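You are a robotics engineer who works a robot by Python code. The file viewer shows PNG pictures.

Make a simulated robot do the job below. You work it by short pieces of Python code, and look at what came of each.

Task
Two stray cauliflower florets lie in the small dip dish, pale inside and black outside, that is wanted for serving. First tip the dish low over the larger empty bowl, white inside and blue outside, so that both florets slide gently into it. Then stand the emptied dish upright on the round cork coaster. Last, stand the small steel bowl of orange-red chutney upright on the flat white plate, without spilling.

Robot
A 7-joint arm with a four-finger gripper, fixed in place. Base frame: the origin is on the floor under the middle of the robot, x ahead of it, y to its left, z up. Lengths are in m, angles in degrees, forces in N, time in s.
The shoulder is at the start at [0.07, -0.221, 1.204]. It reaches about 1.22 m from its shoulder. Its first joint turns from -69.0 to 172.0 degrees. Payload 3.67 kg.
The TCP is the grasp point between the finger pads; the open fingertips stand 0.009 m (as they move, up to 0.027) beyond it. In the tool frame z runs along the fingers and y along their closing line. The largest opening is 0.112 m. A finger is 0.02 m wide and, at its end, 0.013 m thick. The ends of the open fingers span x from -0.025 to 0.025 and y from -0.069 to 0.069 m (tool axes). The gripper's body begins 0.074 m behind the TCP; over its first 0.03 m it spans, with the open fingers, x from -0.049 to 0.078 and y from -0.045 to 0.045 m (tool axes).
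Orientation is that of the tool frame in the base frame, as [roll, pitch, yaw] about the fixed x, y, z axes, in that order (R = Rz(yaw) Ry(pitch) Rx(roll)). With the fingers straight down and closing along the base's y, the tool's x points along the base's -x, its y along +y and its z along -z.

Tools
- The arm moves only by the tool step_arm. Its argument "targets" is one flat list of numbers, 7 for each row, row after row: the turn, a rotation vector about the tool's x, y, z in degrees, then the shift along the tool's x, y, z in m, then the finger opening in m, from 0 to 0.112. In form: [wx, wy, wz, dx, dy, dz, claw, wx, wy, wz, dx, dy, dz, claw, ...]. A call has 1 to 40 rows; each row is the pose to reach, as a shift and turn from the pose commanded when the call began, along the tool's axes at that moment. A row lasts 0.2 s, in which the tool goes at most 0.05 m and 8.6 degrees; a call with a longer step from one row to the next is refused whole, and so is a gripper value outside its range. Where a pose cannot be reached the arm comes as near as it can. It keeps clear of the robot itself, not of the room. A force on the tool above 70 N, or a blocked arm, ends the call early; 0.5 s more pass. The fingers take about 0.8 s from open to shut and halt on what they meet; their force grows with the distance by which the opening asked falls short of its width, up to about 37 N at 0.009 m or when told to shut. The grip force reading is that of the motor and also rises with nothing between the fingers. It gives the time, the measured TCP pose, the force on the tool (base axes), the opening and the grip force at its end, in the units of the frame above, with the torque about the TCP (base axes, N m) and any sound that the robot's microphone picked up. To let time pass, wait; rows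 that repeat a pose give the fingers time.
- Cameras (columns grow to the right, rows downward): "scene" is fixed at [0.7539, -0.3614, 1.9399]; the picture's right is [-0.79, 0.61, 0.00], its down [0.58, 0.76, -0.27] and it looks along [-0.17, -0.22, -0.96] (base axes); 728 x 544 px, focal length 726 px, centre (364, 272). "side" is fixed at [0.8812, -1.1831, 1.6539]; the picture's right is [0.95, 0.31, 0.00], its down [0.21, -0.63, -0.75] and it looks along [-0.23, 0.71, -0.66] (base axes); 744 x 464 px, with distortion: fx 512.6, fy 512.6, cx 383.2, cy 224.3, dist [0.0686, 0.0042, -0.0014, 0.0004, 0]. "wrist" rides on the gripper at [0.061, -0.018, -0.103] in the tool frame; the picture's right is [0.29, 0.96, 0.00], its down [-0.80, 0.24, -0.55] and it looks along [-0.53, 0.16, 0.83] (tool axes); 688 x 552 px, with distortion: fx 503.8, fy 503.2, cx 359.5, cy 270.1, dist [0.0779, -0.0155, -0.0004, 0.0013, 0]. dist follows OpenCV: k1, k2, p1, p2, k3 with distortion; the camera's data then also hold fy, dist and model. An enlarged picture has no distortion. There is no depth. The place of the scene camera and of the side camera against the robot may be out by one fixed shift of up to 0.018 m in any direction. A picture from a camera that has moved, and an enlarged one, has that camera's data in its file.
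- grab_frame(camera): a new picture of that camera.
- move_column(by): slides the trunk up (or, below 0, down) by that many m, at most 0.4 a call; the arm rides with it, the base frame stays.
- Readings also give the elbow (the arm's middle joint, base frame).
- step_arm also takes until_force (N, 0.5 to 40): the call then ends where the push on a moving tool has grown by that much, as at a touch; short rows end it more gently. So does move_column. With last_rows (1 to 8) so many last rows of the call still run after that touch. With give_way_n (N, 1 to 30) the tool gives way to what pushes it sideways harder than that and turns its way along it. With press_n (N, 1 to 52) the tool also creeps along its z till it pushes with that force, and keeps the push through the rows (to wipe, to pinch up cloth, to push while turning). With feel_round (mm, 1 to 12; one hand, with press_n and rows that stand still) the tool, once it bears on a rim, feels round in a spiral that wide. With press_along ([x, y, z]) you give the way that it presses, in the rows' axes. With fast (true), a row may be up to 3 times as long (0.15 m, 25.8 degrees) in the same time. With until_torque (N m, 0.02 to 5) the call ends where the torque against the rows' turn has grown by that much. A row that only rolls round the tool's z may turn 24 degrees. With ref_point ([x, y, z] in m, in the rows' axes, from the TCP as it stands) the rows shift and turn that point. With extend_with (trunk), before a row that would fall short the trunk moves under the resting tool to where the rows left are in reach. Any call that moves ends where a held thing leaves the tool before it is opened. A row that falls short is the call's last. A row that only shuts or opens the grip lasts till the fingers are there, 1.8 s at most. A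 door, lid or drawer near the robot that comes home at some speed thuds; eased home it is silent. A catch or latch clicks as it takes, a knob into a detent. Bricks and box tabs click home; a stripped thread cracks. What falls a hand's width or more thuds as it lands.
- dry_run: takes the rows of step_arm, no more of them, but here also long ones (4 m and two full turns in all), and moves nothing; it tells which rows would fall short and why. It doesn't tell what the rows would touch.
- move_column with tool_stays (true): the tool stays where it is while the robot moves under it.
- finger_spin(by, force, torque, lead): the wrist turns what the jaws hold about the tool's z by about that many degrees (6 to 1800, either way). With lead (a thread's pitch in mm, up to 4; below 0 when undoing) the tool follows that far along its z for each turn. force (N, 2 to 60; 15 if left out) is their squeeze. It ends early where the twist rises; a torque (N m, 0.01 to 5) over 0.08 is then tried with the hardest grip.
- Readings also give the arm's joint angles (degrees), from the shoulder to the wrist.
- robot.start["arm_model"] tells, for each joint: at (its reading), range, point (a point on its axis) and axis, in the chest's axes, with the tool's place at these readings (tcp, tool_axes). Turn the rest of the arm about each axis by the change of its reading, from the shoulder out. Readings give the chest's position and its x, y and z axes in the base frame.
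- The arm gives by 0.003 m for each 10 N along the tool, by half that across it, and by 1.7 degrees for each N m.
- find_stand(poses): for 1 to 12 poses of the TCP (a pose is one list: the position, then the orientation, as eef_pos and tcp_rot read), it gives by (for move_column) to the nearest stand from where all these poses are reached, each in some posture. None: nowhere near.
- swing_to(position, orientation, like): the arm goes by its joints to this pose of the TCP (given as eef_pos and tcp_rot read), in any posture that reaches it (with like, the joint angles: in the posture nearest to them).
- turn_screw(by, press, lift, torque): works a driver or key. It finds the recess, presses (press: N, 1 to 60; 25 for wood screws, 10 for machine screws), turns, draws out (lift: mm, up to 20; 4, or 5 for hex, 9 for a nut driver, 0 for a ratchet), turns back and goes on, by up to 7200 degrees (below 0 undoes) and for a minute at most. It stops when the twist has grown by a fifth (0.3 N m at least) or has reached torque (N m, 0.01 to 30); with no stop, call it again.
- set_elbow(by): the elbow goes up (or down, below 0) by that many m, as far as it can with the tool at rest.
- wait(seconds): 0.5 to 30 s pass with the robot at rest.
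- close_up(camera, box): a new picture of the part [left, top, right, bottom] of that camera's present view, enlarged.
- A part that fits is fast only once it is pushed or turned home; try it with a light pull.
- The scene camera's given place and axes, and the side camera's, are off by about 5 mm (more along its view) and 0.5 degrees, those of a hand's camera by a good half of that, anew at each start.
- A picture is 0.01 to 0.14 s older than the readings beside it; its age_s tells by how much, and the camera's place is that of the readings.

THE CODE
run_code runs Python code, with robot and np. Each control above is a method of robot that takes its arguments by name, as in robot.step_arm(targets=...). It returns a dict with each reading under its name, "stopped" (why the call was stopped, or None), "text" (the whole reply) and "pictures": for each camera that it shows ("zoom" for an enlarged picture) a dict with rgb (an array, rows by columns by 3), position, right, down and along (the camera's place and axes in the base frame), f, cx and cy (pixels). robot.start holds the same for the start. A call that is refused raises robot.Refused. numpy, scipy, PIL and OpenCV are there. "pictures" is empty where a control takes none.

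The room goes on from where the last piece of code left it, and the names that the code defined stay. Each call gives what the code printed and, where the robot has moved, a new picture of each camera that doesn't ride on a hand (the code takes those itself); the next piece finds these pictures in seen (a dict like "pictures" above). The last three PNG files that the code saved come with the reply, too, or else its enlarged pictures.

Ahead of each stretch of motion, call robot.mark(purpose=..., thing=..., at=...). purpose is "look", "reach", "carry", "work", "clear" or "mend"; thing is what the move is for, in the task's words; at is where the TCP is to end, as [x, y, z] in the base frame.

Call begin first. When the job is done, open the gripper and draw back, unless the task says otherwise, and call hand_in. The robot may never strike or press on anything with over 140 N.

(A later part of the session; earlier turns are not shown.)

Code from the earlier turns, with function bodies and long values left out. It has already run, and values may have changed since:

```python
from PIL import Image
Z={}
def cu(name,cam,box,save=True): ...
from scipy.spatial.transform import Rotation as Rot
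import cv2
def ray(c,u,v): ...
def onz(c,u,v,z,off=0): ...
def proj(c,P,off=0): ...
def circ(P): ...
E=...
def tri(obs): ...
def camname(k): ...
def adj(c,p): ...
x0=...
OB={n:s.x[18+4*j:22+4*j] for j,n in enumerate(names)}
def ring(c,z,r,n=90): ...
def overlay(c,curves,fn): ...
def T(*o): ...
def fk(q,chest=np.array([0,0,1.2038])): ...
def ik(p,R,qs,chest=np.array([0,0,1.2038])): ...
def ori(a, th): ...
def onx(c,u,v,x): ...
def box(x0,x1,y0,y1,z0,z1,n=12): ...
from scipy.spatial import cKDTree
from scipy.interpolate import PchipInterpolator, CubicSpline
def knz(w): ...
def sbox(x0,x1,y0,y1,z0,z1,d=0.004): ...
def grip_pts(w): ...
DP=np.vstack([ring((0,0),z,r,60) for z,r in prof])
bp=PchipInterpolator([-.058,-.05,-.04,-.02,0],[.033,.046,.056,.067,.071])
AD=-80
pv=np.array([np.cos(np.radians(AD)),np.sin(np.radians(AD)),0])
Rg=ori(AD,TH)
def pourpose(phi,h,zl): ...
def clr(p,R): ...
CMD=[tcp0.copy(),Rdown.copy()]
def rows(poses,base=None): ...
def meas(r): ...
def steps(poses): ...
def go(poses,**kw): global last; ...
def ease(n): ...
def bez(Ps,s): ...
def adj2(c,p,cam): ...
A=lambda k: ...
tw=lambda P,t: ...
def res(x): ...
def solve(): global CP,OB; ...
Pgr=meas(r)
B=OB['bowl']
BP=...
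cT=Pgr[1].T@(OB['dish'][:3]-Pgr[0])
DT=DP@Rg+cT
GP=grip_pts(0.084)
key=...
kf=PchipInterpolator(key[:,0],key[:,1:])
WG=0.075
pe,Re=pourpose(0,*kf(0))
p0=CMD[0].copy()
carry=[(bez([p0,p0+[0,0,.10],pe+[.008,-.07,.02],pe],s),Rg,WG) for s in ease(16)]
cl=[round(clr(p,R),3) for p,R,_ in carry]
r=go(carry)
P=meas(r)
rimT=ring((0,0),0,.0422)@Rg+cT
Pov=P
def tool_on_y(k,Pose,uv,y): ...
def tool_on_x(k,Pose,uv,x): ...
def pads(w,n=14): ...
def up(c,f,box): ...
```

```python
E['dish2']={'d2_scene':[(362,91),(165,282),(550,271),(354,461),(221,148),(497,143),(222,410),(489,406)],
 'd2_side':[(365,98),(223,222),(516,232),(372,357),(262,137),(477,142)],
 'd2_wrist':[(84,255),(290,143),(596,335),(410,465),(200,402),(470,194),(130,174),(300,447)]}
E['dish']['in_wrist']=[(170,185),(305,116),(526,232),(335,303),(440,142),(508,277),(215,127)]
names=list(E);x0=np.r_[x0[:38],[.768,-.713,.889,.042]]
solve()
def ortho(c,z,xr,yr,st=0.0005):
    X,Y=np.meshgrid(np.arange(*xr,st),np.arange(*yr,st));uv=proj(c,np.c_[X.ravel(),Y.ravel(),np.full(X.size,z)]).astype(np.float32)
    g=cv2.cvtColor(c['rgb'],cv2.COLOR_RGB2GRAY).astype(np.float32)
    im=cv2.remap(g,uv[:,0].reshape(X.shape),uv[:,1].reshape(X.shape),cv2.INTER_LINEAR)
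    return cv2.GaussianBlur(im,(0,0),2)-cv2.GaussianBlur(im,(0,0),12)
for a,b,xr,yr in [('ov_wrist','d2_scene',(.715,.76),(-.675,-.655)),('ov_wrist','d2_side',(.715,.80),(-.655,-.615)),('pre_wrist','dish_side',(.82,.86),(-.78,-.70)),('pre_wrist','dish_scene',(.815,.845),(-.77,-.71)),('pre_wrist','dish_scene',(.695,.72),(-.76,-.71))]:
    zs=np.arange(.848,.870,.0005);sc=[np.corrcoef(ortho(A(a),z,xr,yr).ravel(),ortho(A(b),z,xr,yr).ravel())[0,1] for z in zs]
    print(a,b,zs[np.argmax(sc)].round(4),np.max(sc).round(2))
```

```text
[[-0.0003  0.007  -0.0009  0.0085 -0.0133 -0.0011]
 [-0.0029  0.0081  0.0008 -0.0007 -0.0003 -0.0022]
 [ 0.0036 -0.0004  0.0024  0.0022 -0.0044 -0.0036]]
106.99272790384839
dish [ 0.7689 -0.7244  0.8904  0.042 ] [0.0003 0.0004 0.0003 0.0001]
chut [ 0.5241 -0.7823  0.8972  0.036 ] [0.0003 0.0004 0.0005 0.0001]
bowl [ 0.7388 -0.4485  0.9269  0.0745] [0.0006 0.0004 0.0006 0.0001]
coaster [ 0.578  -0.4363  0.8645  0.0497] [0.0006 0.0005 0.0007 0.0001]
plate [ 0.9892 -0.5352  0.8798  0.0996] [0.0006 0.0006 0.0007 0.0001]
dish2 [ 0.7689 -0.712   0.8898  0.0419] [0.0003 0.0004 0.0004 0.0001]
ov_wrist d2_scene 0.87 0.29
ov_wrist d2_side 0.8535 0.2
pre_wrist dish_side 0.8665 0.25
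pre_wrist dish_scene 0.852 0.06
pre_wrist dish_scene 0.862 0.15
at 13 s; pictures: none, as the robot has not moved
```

```python
cu('t_side','side',[330,330,560,464],False);cu('t_scene','scene',[80,190,280,340],False)
def orth(c,z,xr,yr,st=0.0005):
    X,Y=np.meshgrid(np.arange(*xr,st),np.arange(*yr,st));uv=proj(c,np.c_[X.ravel(),Y.ravel(),np.full(X.size,z)]).astype(np.float32)
    return cv2.remap(c['rgb'],uv[:,0].reshape(X.shape),uv[:,1].reshape(X.shape),cv2.INTER_LINEAR)
ks=['pre_wrist','ov_wrist','gr_wrist','t_side','t_scene','dish_wrist']
ims=[orth(A(k),.859,(.68,.90),(-.83,-.62)) for k in ks]
Image.fromarray(np.vstack([np.hstack(ims[:3]),np.hstack(ims[3:])])).save('o1.png')
def hp(im):
    g=np.log(im.mean(2).astype(np.float32)+5);return cv2.GaussianBlur(g,(0,0),2)-cv2.GaussianBlur(g,(0,0),14)
for a,b,xr,yr in [('ov_wrist','t_side',(.82,.87),(-.74,-.68)),('pre_wrist','t_side',(.82,.87),(-.78,-.71)),('pre_wrist','t_scene',(.82,.87),(-.78,-.71)),('ov_wrist','t_scene',(.82,.87),(-.75,-.70)),('ov_wrist','pre_wrist',(.82,.86),(-.75,-.70)),('gr_wrist','t_side',(.81,.835),(-.69,-.66)),('ov_wrist','t_scene',(.69,.72),(-.73,-.68))]:
    for z in (.853,.856,.859,.862,.865):
        m=.008;t=hp(orth(A(a),z,xr,yr));I=hp(orth(A(b),z,(xr[0]-m,xr[1]+m),(yr[0]-m,yr[1]+m)))
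        R_=cv2.matchTemplate(I,t,cv2.TM_CCOEFF_NORMED);_,mx,_,loc=cv2.minMaxLoc(R_)
        print(a,b,z,round(mx,2),(np.array(loc)-16)*.5)
```

```text
ov_wrist t_side 0.853 0.35 [-8. -3.]
ov_wrist t_side 0.856 0.4 [-3.  8.]
ov_wrist t_side 0.859 0.27 [0.  2.5]
ov_wrist t_side 0.862 0.24 [ 3. -3.]
ov_wrist t_side 0.865 0.28 [-6.  8.]
pre_wrist t_side 0.853 0.1 [-5.  8.]
pre_wrist t_side 0.856 0.16 [-2.5  6. ]
pre_wrist t_side 0.859 0.17 [0. 2.]
pre_wrist t_side 0.862 0.19 [ 2.5 -2.5]
pre_wrist t_side 0.865 0.28 [ 5.5 -7. ]
pre_wrist t_scene 0.853 0.1 [-4.   3.5]
pre_wrist t_scene 0.856 0.12 [-1.5  1.5]
pre_wrist t_scene 0.859 0.15 [0.5 0. ]
pre_wrist t_scene 0.862 0.19 [ 2.5 -1.5]
pre_wrist t_scene 0.865 0.28 [ 5.  -3.5]
ov_wrist t_scene 0.853 0.45 [-5.   6.5]
ov_wrist t_scene 0.856 0.34 [-2.5  4. ]
ov_wrist t_scene 0.859 0.31 [0.5 1.5]
ov_wrist t_scene 0.862 0.37 [ 4.  -1.5]
ov_wrist t_scene 0.865 0.47 [ 5. -4.]
ov_wrist pre_wrist 0.853 0.79 [0.5 6.5]
ov_wrist pre_wrist 0.856 0.81 [1.5 4. ]
ov_wrist pre_wrist 0.859 0.8 [2. 1.]
ov_wrist pre_wrist 0.862 0.84 [ 2.  -0.5]
ov_wrist pre_wrist 0.865 0.87 [ 1.5 -1.5]
gr_wrist t_side 0.853 0.43 [5.5 2. ]
gr_wrist t_side 0.856 0.43 [5.5 0.5]
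gr_wrist t_side 0.859 0.44 [4.5 3.5]
gr_wrist t_side 0.862 0.47 [5. 2.]
gr_wrist t_side 0.865 0.47 [5.5 0.5]
ov_wrist t_scene 0.853 0.2 [6.5 8. ]
ov_wrist t_scene 0.856 0.12 [ 7.  -6.5]
ov_wrist t_scene 0.859 0.17 [ 7.5 -8. ]
ov_wrist t_scene 0.862 0.16 [-3.  8.]
ov_wrist t_scene 0.865 0.2 [-4.   7.5]
at 13 s; pictures: o1.png
```

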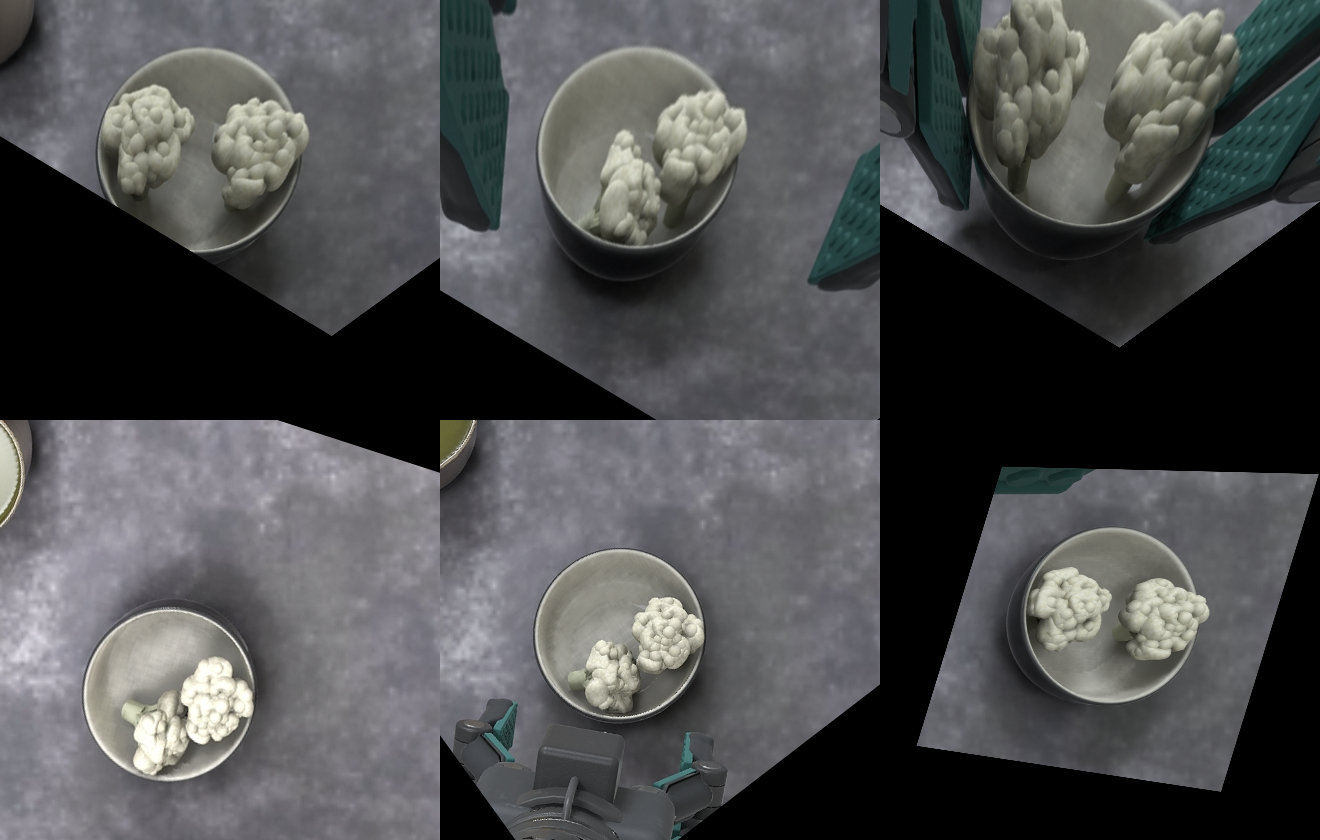

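```python
TH=25;Rg=ori(AD,TH);cT=np.array([0,0,0.0025])
Dc=np.array([0.7687,-0.712,0.890]);pg=Dc-Rg@cT
B=OB['bowl']
BP=np.vstack([ring(B,B[2]+z,bp(z)+o+.0005,200) for z in np.linspace(-.058,0,30) for o in (0,.0035)]+[ring(B,B[2]+.001,.073,200)]);BT=cKDTree(BP)
DT=DP@Rg+cT;lipT=Rg.T@(pv*0.042)+cT;ALL=np.vstack([DT,GP])
print('lowest',(GP@Rg.T+pg)[:,2].min())
p0=CMD[0].copy()
from scipy.spatial.transform import Slerp
def sl(Ra,Rb,s): return Ra@Rot.from_rotvec(Rot.from_matrix(Ra.T@Rb).as_rotvec()*s).as_matrix()
re=[(bez([p0,pg+np.array([-.004,.025,.06]),pg],s),sl(CMD[1],Rg,s),min(.102,.076+.013*(i+1))) for i,s in enumerate(ease(11))]
test=re[1::2]+[(pg,Rg,.08),(pg+[0,0,.08],Rg,.08)]+[(*pourpose(f,*kf(f)),.08) for f in (0,15,30,45,60,75,90,100,110,120)]
t=robot.dry_run(targets=rows(test))['text'];print(t)
assert 'every row' in t
robot.mark(purpose='mend',thing='small dip dish that slipped from the fingers',at=[float(x) for x in pg])
r=go(re)
Z['in2_wrist']=robot.close_up(camera='wrist',box=[0,0,688,552])['pictures']['zoom']
P=meas(r);rimT=ring((0,0),0,.042)@Rg+cT
overlay(A('in2_wrist'),[rimT@P[1].T+P[0]],'o1.png')
cu('in2_side','side',[330,325,480,425])
```

```text
lowest 0.8638175853730136
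every row is in reach
t: 15.2
eef_pos: [0.7677, -0.7112, 0.893]
tcp_rot: [179.9, 24.9, 99.7]
wrist_force: [-0.6, -0.1, 0.1]
ft_torque: [0.01, 0.0, -0.01]
width: 0.1017
grip_force: 0.0
joint angles: [124.1, 21.3, -21.6, 83.3, -30.1, -25.7, 77.8]
elbow: [0.4858, -0.4201, 1.4432]
joints allow a turn about the tool's z of: [160.0, -270.0]
trunk travel left (down, up): [-0.652, 0.188]
chest position: [0.0008, -0.0003, 1.2051]
chest axes: [[1.0, -0.0001, -0.0003], [0.0001, 1.0, 0.0006], [0.0003, -0.0006, 1.0]]
cmd [ 0.7685 -0.711   0.8923]
at 15 s; pictures: scene, side, o1.png, in2_side.png
```

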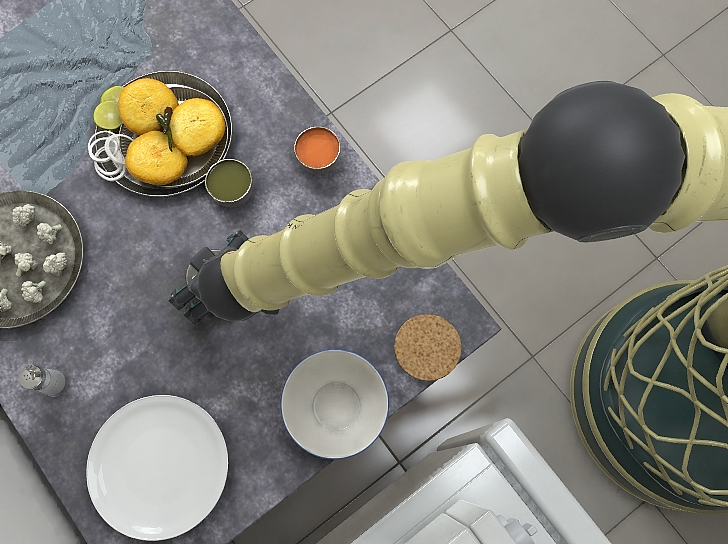

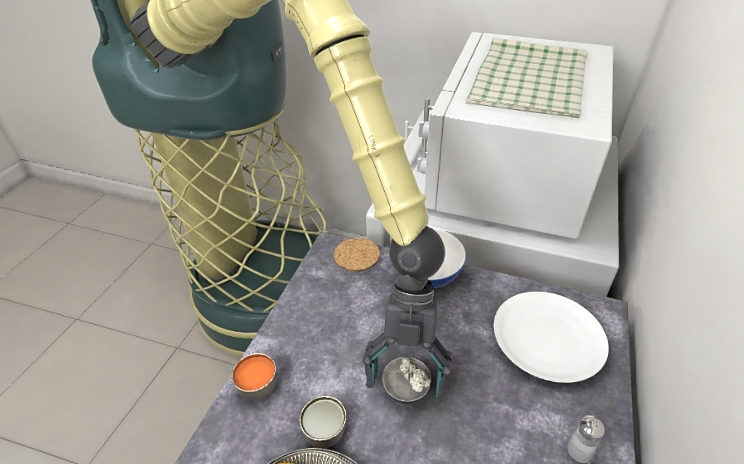

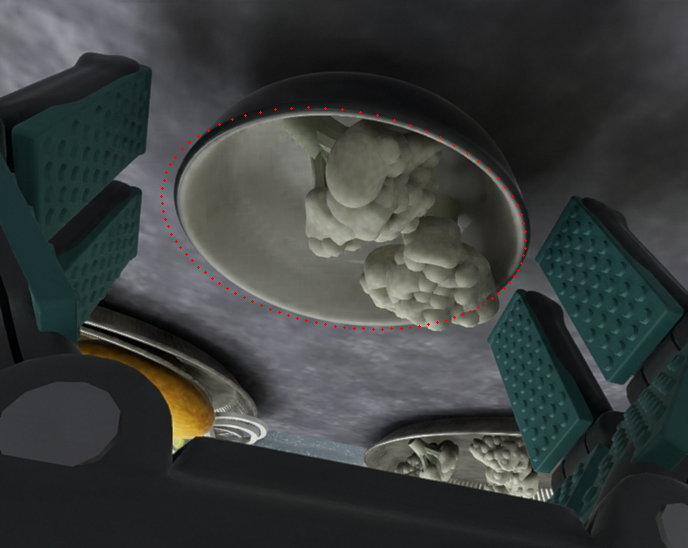

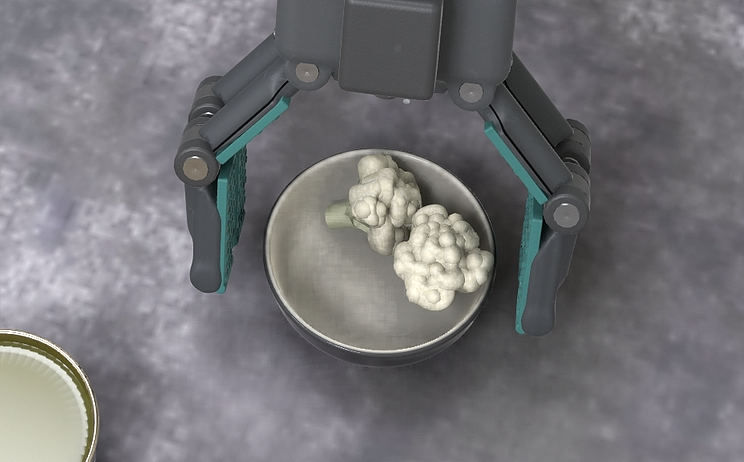

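```python
pg2=pg+np.array([0.001,0,-0.001]);WG=0.072
r=go([(pg2,Rg,w) for w in (0.093,0.085,0.078,WG)])
Pgr=meas(r)
Z['gr2_wrist']=robot.close_up(camera='wrist',box=[0,0,688,552])['pictures']['zoom']
overlay(A('gr2_wrist'),[rimT@Pgr[1].T+Pgr[0]],'o1.png')
assert not r['stopped'] and 0.079<r['width']<0.087 and r['grip_force']>25
robot.mark(purpose='carry',thing='small dip dish with the two florets, over the larger bowl',at=[float(x) for x in pourpose(0,*kf(0))[0]])
r=go([(pg2+np.array([0,.002,.02])*s,Rg,WG) for s in ease(5)])
P=meas(r)
Z['l_wrist']=robot.close_up(camera='wrist',box=[0,0,688,552])['pictures']['zoom']
overlay(A('l_wrist'),[rimT@P[1].T+P[0]],'o2.png')
cu('l_side','side',[330,325,480,425])
```

```text
t: 16.6
eef_pos: [0.7688, -0.7106, 0.8909]
tcp_rot: [179.9, 24.7, 100.1]
wrist_force: [0.4, -0.5, -0.1]
mean force: [-0.3, -0.44, 0.15]
ft_torque: [0.0, -0.02, 0.02]
width: 0.084
grip_force: 35.1
joint angles: [124.0, 21.5, -21.4, 83.2, -30.2, -25.6, 77.3]
elbow: [0.4866, -0.4227, 1.4457]
joints allow a turn about the tool's z of: [160.0, -270.0]
trunk travel left (down, up): [-0.652, 0.188]
chest position: [0.0009, -0.0005, 1.205]
chest axes: [[1.0, 0.0, -0.0003], [0.0, 1.0, 0.0008], [0.0003, -0.0008, 1.0]]
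cmd [ 0.7695 -0.711   0.8913]
t: 18.0
eef_pos: [0.7686, -0.7096, 0.9119]
tcp_rot: [180.0, 24.6, 100.1]
wrist_force: [0.0, -0.6, -1.3]
ft_torque: [0.03, 0.02, -0.01]
width: 0.084
grip_force: 35.0
joint angles: [125.8, 21.2, -21.7, 83.7, -29.9, -26.8, 76.5]
elbow: [0.4801, -0.4234, 1.4598]
joints allow a turn about the tool's z of: [160.0, -270.0]
trunk travel left (down, up): [-0.652, 0.188]
chest position: [0.0009, -0.0004, 1.205]
chest axes: [[1.0, 0.0, -0.0003], [0.0, 1.0, 0.0007], [0.0003, -0.0007, 1.0]]
cmd [ 0.7695 -0.709   0.9113]
at 18 s; pictures: scene, side, o1.png, o2.png, l_side.png
```

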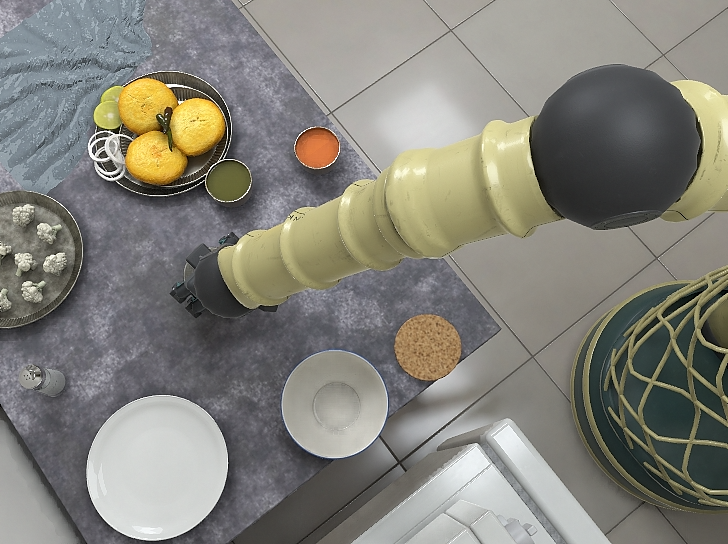

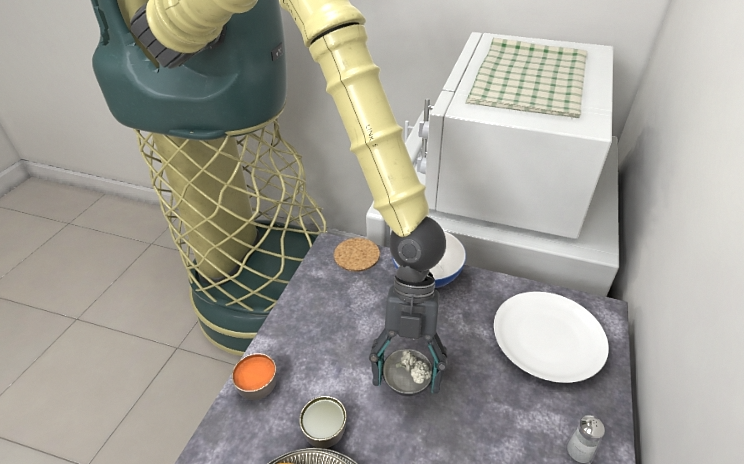

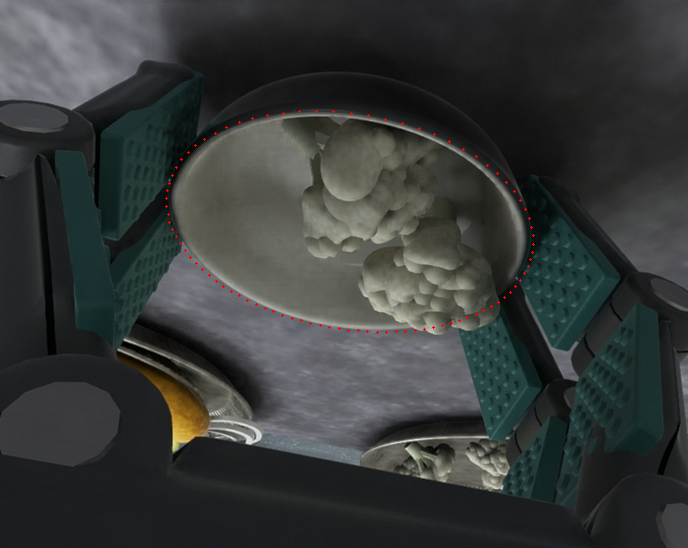

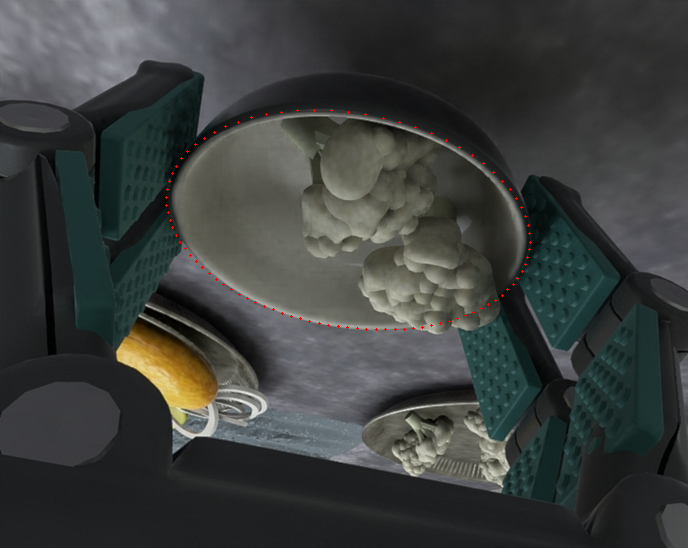

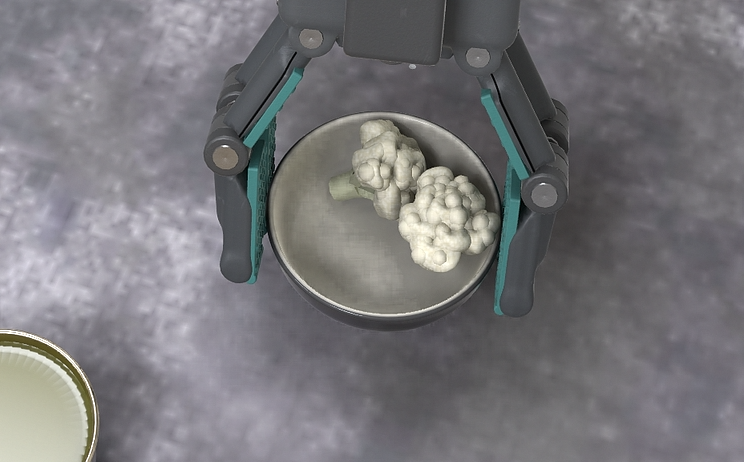

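```python
key=np.array([[0,.027,.972],[15,.023,.956],[30,.016,.939],[45,.008,.923],[60,.001,.911],[75,-.005,.907],[90,-.007,.911],[100,-.007,.918],[110,-.006,.926],[120,-.004,.933]])
kf=PchipInterpolator(key[:,0],key[:,1:])
print([(f,float(round(clr(*pourpose(f,*kf(f))),4))) for f in range(0,121,10)])
pe,Re=pourpose(0,*kf(0));p0=CMD[0].copy()
carry=[(bez([p0,p0+[-.004,.04,.05],pe+[.012,-.11,.028],pe],s),Rg,WG) for s in ease(18)]
cl=[float(round(clr(p,R),3)) for p,R,_ in carry];print(cl,steps(carry)[0],pe)
assert min(cl)>0.012
r=go(carry)
Z['ov2_wrist']=robot.close_up(camera='wrist',box=[0,0,688,552])['pictures']['zoom']
P=meas(r)
overlay(A('ov2_wrist'),[rimT@P[1].T+P[0],ring(B,*B[2:])],'o1.png')
cu('ov2_side','side',[340,170,540,300])
```

```text
[(0, 0.0198), (10, 0.0185), (20, 0.0176), (30, 0.0168), (40, 0.0142), (50, 0.0111), (60, 0.0095), (70, 0.0098), (80, 0.0112), (90, 0.0102), (100, 0.0106), (110, 0.0117), (120, 0.0101)]
[inf, inf, inf, inf, inf, inf, inf, inf, inf, 0.029, 0.02, 0.022, 0.022, 0.028, 0.027, 0.024, 0.021, 0.02] [0.002 0.005 0.008 0.012 0.015 0.018 0.021 0.024 0.026 0.027 0.027 0.026 0.024 0.021 0.018 0.014 0.009 0.003] [ 0.736  -0.4327  0.9743]
t: 21.9
eef_pos: [0.7354, -0.4312, 0.9743]
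tcp_rot: [180.0, 24.7, 100.1]
wrist_force: [-0.2, 0.3, -1.9]
ft_torque: [0.03, 0.0, 0.0]
width: 0.084
grip_force: 35.4
joint angles: [136.0, -3.7, -16.8, 106.1, -22.0, -24.9, 90.4]
elbow: [0.4552, -0.2, 1.5531]
joints allow a turn about the tool's z of: [110.0, -300.0]
trunk travel left (down, up): [-0.652, 0.188]
chest position: [0.0005, 0.0001, 1.2033]
chest axes: [[1.0, 0.0, -0.0003], [0.0, 1.0, 0.0003], [0.0003, -0.0003, 1.0]]
cmd [ 0.736  -0.4327  0.9743]
at 22 s; pictures: scene, side, o1.png, ov2_side.png
```

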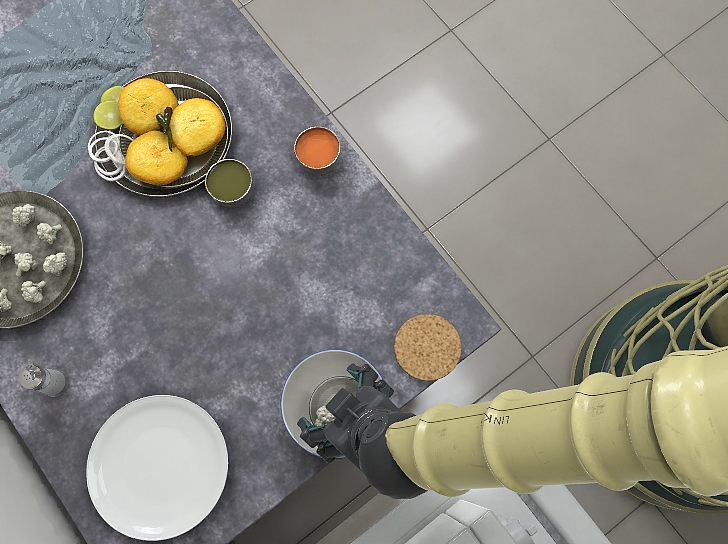

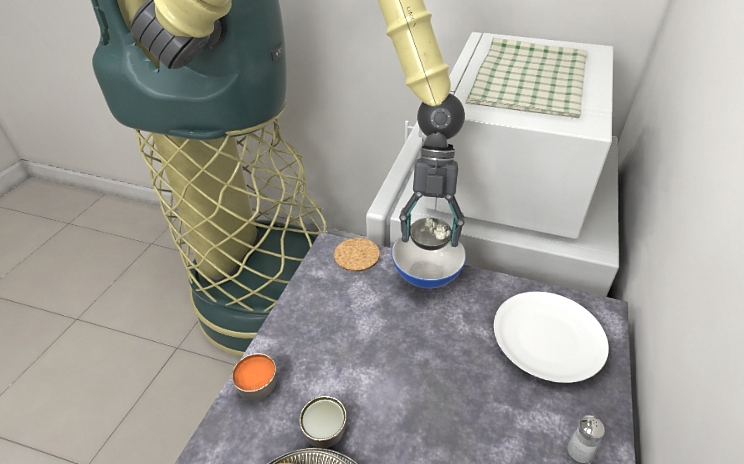

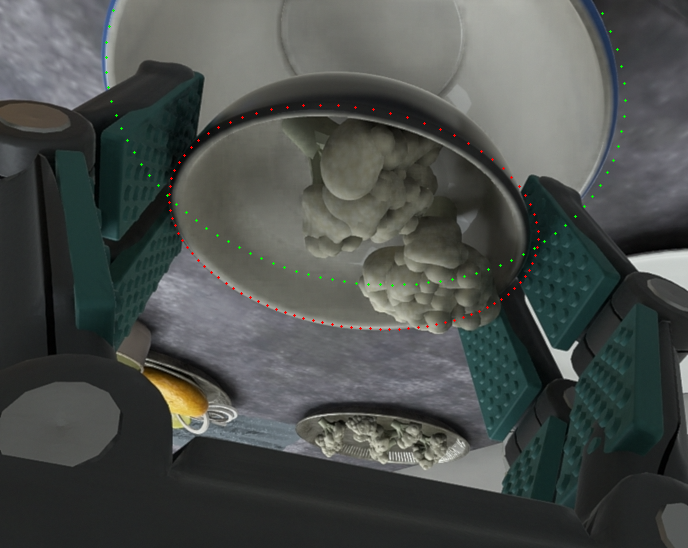

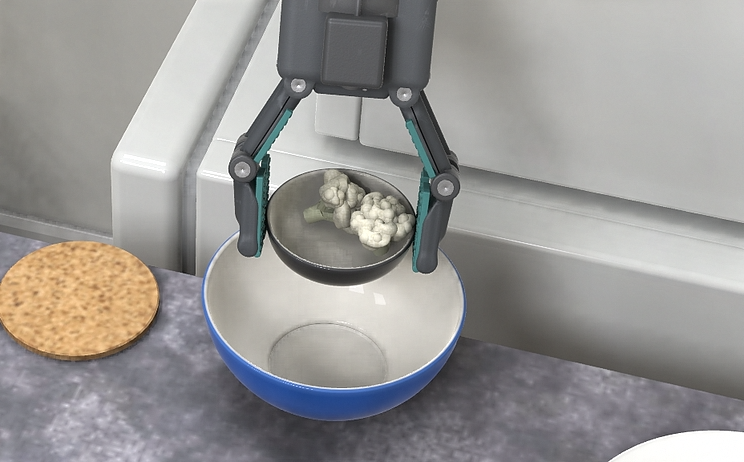

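```python
pour=[(*pourpose(f,*kf(f)),WG) for f in 75*ease(22)]
print(steps(pour))
t=robot.dry_run(targets=rows(pour+[(*pourpose(f,*kf(f)),WG) for f in (85,95,105,115)]))['text'];print(t);assert 'every row' in t
robot.mark(purpose='work',thing='tip the dip dish so the florets slide into the larger bowl',at=[float(x) for x in pour[-1][0]])
r=go(pour)
def look(n):
    Z[n+'_wrist']=robot.close_up(camera='wrist',box=[0,0,688,552])['pictures']['zoom']
    P=meas(last)
    overlay(A(n+'_wrist'),[rimT@P[1].T+P[0],ring(B,*B[2:])],'o1.png')
    cu(n+'_side','side',[340,180,520,300]);cu(n+'_scene','scene',[235,325,435,475])
look('p1')
```

```text
(array([0.   , 0.   , 0.001, 0.001, 0.001, 0.001, 0.002, 0.002, 0.002, 0.002, 0.003, 0.003, 0.002, 0.002, 0.002, 0.001, 0.001, 0.001, 0.001, 0.001,
       0.001, 0.   ]), array([0.5, 1.3, 2.1, 2.7, 3.3, 3.8, 4.3, 4.6, 4.8, 5. , 5.1, 5.1, 5. , 4.8, 4.6, 4.3, 3.8, 3.3, 2.7, 2.1, 1.3, 0.5]))
every row is in reach
t: 26.5
eef_pos: [0.7343, -0.4366, 0.9498]
tcp_rot: [179.9, -50.3, 100.2]
wrist_force: [-1.0, 0.1, -1.0]
ft_torque: [0.01, 0.01, -0.01]
width: 0.084
grip_force: 35.3
joint angles: [124.9, 49.1, 15.4, 82.5, 0.6, -69.6, 56.3]
elbow: [0.3753, -0.6089, 1.3748]
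joints allow a turn about the tool's z of: [160.0, -250.0]
trunk travel left (down, up): [-0.652, 0.188]
chest position: [0.0002, -0.0007, 1.2035]
chest axes: [[1.0, -0.0001, -0.0003], [0.0001, 1.0, 0.0009], [0.0003, -0.0009, 1.0]]
cmd [ 0.7364 -0.4347  0.9492]
at 26 s; pictures: scene, side, o1.png, p1_side.png, p1_scene.png
```

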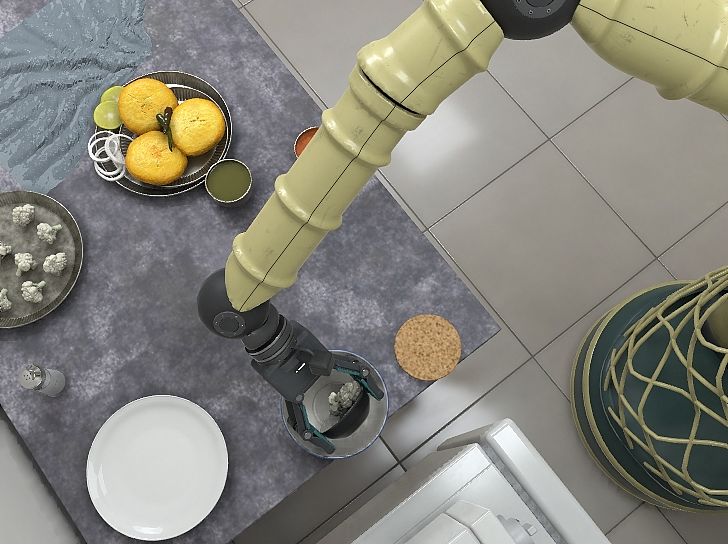

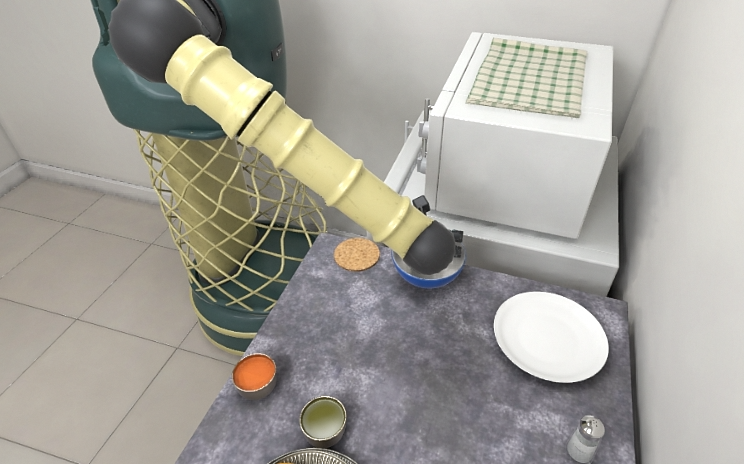

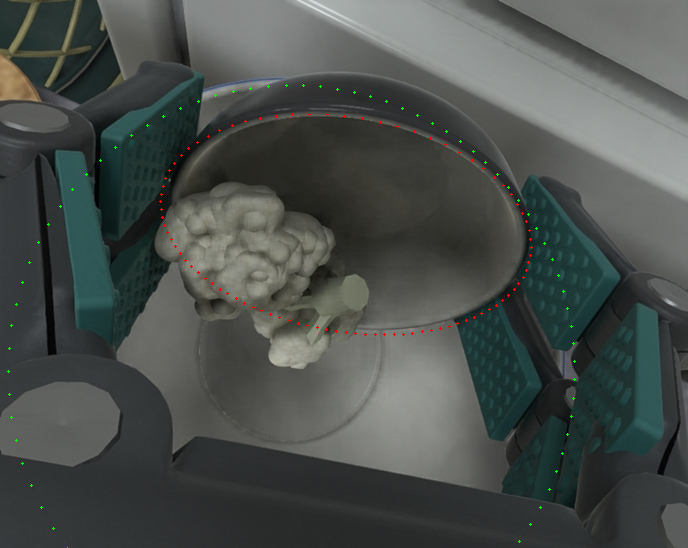

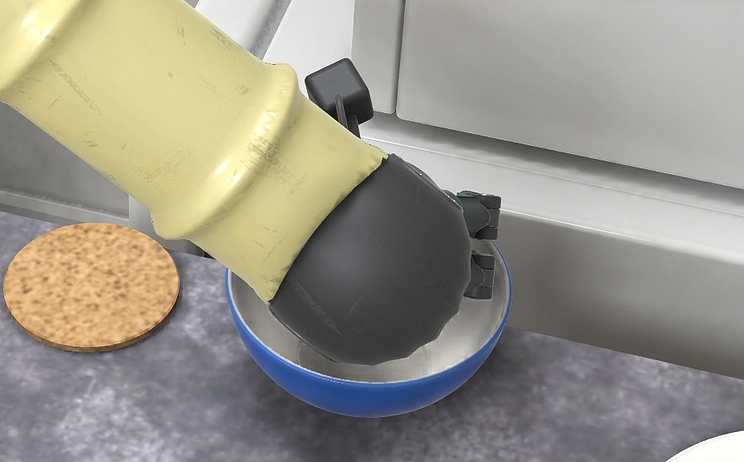

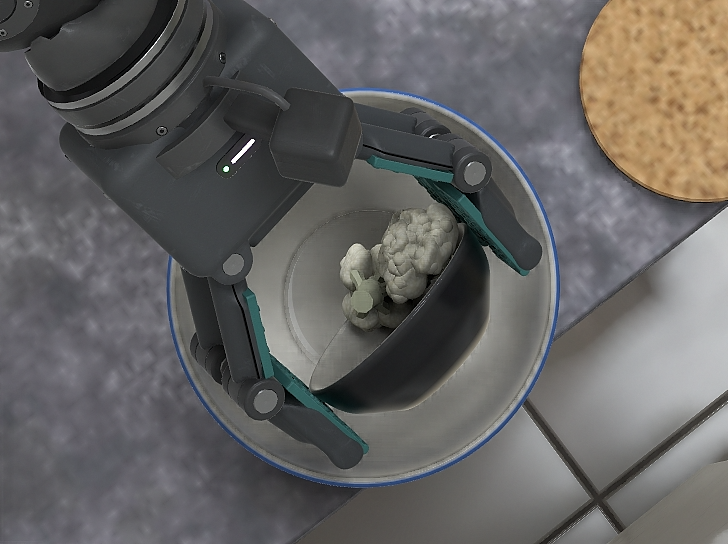

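```python
off=np.array([0.001,0.001,0])
pour=[(pourpose(f,*kf(f))[0]+off*s,pourpose(f,*kf(f))[1],WG) for s in ease(10) for f in [75+22*s]]
robot.mark(purpose='work',thing='tip the dip dish so the florets slide into the larger bowl',at=[float(x) for x in pour[-1][0]])
r=go(pour);look('p2')
```

```text
t: 28.9
eef_pos: [0.7396, -0.4483, 0.957]
tcp_rot: [180.0, -72.0, 99.7]
wrist_force: [0.3, 0.2, -1.6]
ft_torque: [0.01, -0.01, 0.02]
width: 0.084
grip_force: 35.7
joint angles: [113.6, 52.9, 23.9, 73.3, 13.4, -86.2, 51.6]
elbow: [0.3804, -0.6228, 1.3039]
joints allow a turn about the tool's z of: [150.0, -250.0]
trunk travel left (down, up): [-0.652, 0.188]
chest position: [0.0003, -0.0007, 1.2035]
chest axes: [[1.0, 0.0, -0.0004], [0.0, 1.0, 0.0009], [0.0004, -0.0009, 1.0]]
cmd [ 0.7399 -0.448   0.9581]
at 29 s; pictures: scene, side, o1.png, p2_side.png, p2_scene.png
```

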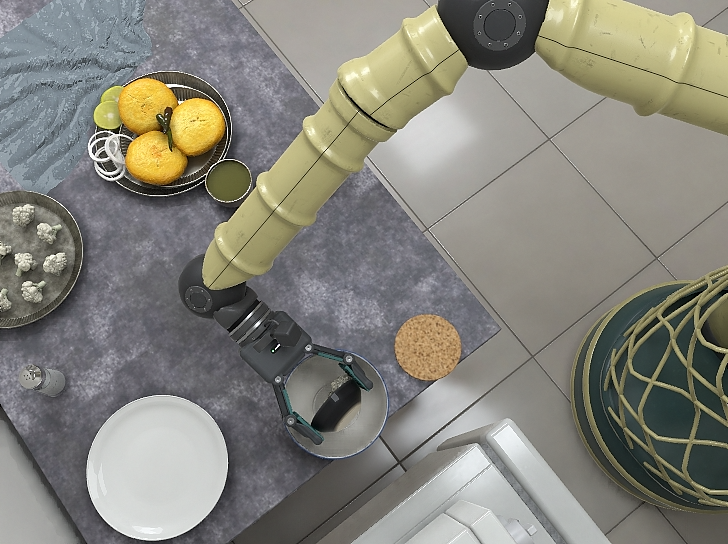

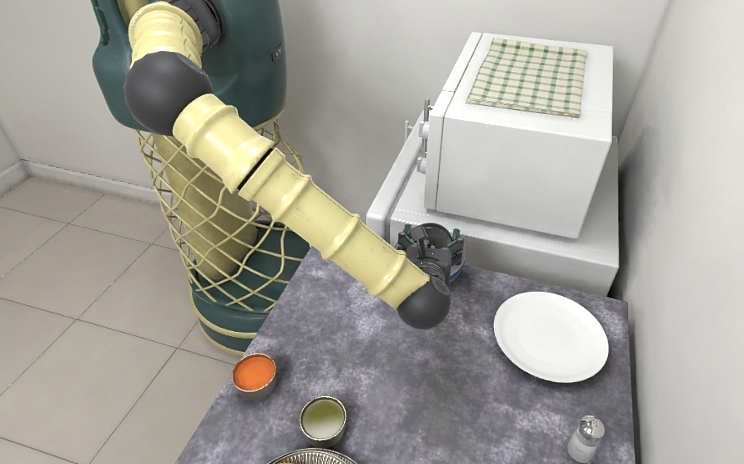

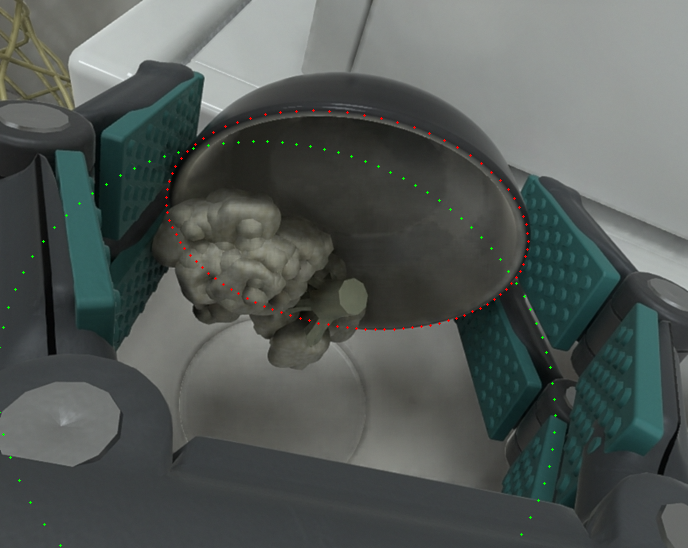

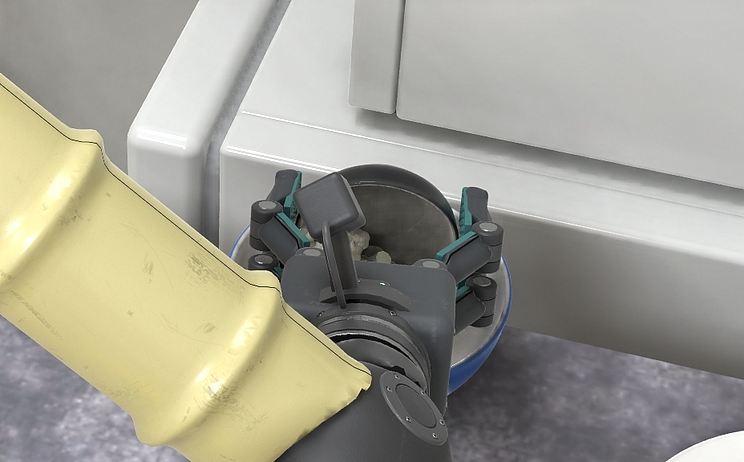

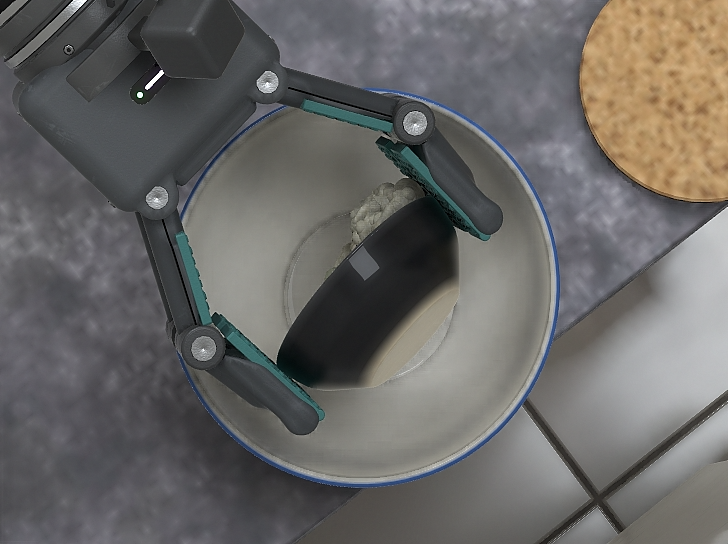

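```python
pour=[(pourpose(f,*kf(f))[0]+off*(1-s),pourpose(f,*kf(f))[1],WG) for s in ease(8) for f in [97+16*s]]
t=robot.dry_run(targets=rows(pour))['text'];print(t);assert 'every row' in t
robot.mark(purpose='work',thing='tip the dip dish so the florets slide into the larger bowl',at=[float(x) for x in pour[-1][0]])
r=go(pour);look('p3')
```

```text
every row is in reach
t: 30.8
eef_pos: [0.7406, -0.4622, 0.967]
tcp_rot: [-179.5, -88.4, 99.7]
wrist_force: [0.2, -0.3, -1.3]
ft_torque: [0.01, -0.03, -0.02]
width: 0.084
grip_force: 35.7
joint angles: [104.6, 53.1, 29.7, 66.7, 23.8, -99.4, 50.7]
elbow: [0.3929, -0.6256, 1.2543]
joints allow a turn about the tool's z of: [140.0, -240.0]
trunk travel left (down, up): [-0.652, 0.188]
chest position: [0.0004, -0.0007, 1.2035]
chest axes: [[1.0, 0.0, -0.0005], [0.0, 1.0, 0.0009], [0.0005, -0.0009, 1.0]]
cmd [ 0.7411 -0.4617  0.9669]
at 31 s; pictures: scene, side, o1.png, p3_side.png, p3_scene.png
```

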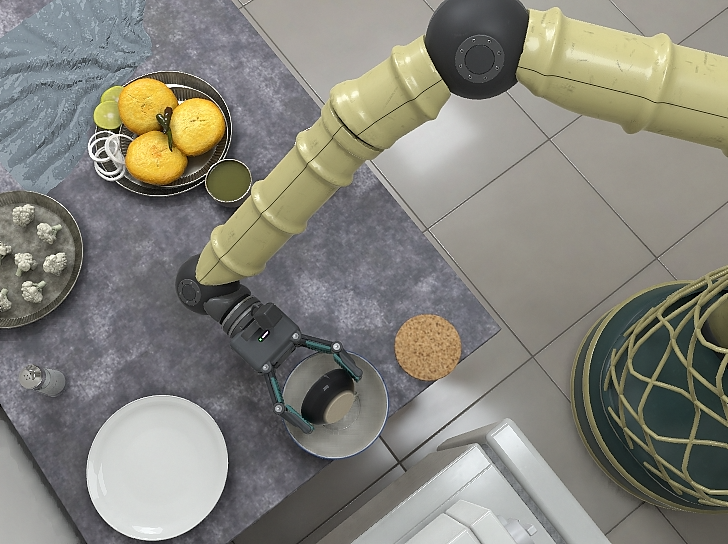

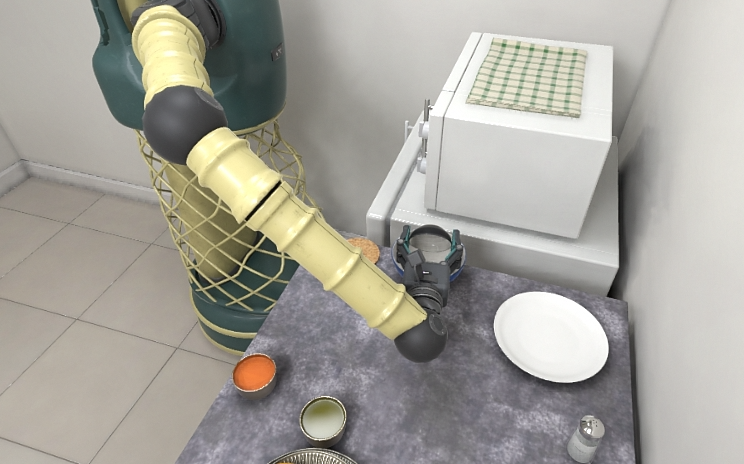

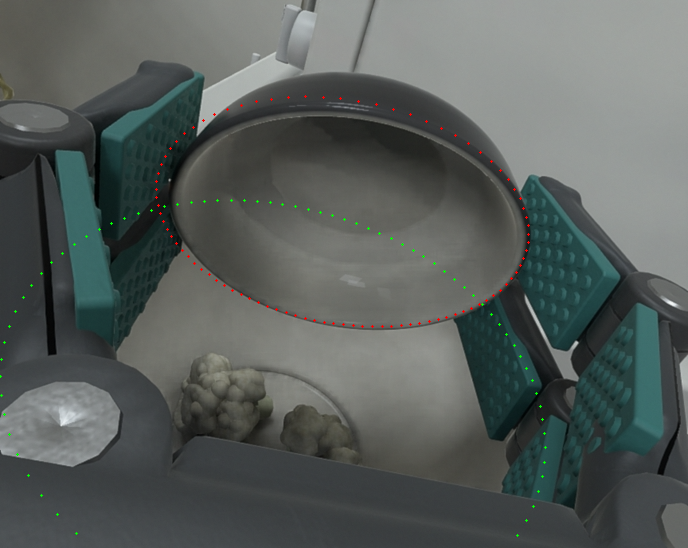

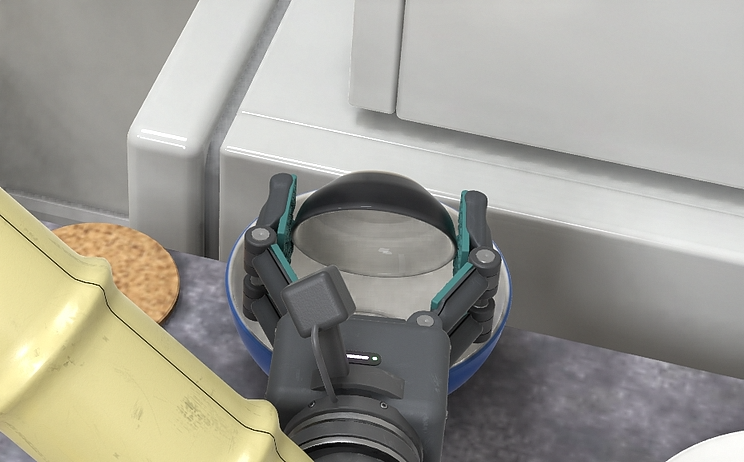

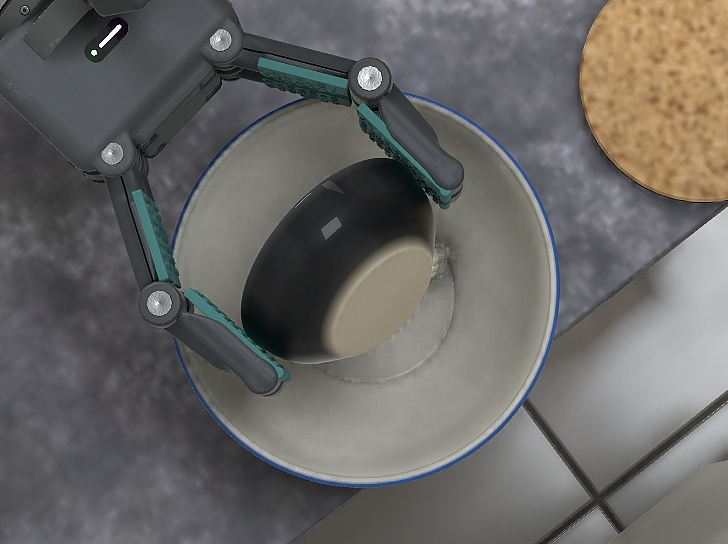

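```python
C=OB['coaster'];cT=np.array([0,0,.002])
pc=np.array([C[0],C[1],0.890+0.0045])-Rg@cT;print(pc)
p0,R0=CMD[0].copy(),CMD[1].copy();pe=pc+[0,0,.009]
n=27;tt=np.arange(1,n+1)/n
def sm(t): t=np.clip(t,0,1);return t*t*(3-2*t)
path=[(bez([p0,p0+[0,.01,.04],np.array([.70,-.445,1.02]),pe+[-.01,0,.13],pe+[0,0,.05],pe],sm(t)),sl(R0,Rg,sm(t/0.8)),WG) for t in tt]
cl=[float(round(clr(p,R),3)) for p,R,_ in path];print(cl,steps(path))
t=robot.dry_run(targets=rows(path))['text'];print(t);assert 'every row' in t and min(cl)>0.01
robot.mark(purpose='carry',thing='emptied dip dish to the round cork coaster',at=[float(x) for x in pc])
r=go(path)
Z['c_wrist']=robot.close_up(camera='wrist',box=[0,0,688,552])['pictures']['zoom']
P=meas(r)
overlay(A('c_wrist'),[rimT@P[1].T+P[0],ring(C,*C[2:])],'o1.png')
cu('c_side','side',[300,195,470,305])
```

```text
[ 0.5779 -0.4355  0.8963]
[0.013, 0.016, 0.021, 0.026, 0.029, inf, inf, inf, inf, inf, inf, inf, inf, inf, inf, inf, inf, inf, 0.029, 0.026, 0.024, 0.025, 0.026, 0.026, 0.024, 0.022, 0.022] (array([0.001, 0.002, 0.004, 0.005, 0.006, 0.007, 0.008, 0.009, 0.011, 0.013, 0.015, 0.016, 0.016, 0.016, 0.016, 0.015, 0.014, 0.013, 0.013, 0.012,
       0.011, 0.01 , 0.008, 0.007, 0.005, 0.003, 0.001]), array([0.7, 2. , 3.2, 4.3, 5.2, 6. , 6.6, 7.1, 7.5, 7.7, 7.8, 7.8, 7.6, 7.4, 6.9, 6.4, 5.7, 4.8, 3.9, 2.7, 1.5, 0.3, 0. , 0. , 0. , 0. , 0. ]))
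every row is in reach
t: 36.5
eef_pos: [0.5782, -0.4352, 0.9052]
tcp_rot: [179.9, 24.4, 100.0]
wrist_force: [-0.5, 0.3, -0.9]
ft_torque: [0.0, 0.02, 0.01]
width: 0.084
grip_force: 34.8
joint angles: [134.1, -9.0, -21.9, 126.7, -28.6, -3.3, 100.3]
elbow: [0.4635, -0.1542, 1.5402]
joints allow a turn about the tool's z of: [170.0, -320.0]
trunk travel left (down, up): [-0.652, 0.188]
chest position: [0.001, 0.0002, 1.2043]
chest axes: [[1.0, 0.0, -0.0002], [0.0, 1.0, 0.0002], [0.0002, -0.0002, 1.0]]
cmd [ 0.5779 -0.4355  0.9053]
at 37 s; pictures: scene, side, o1.png, c_side.png
```

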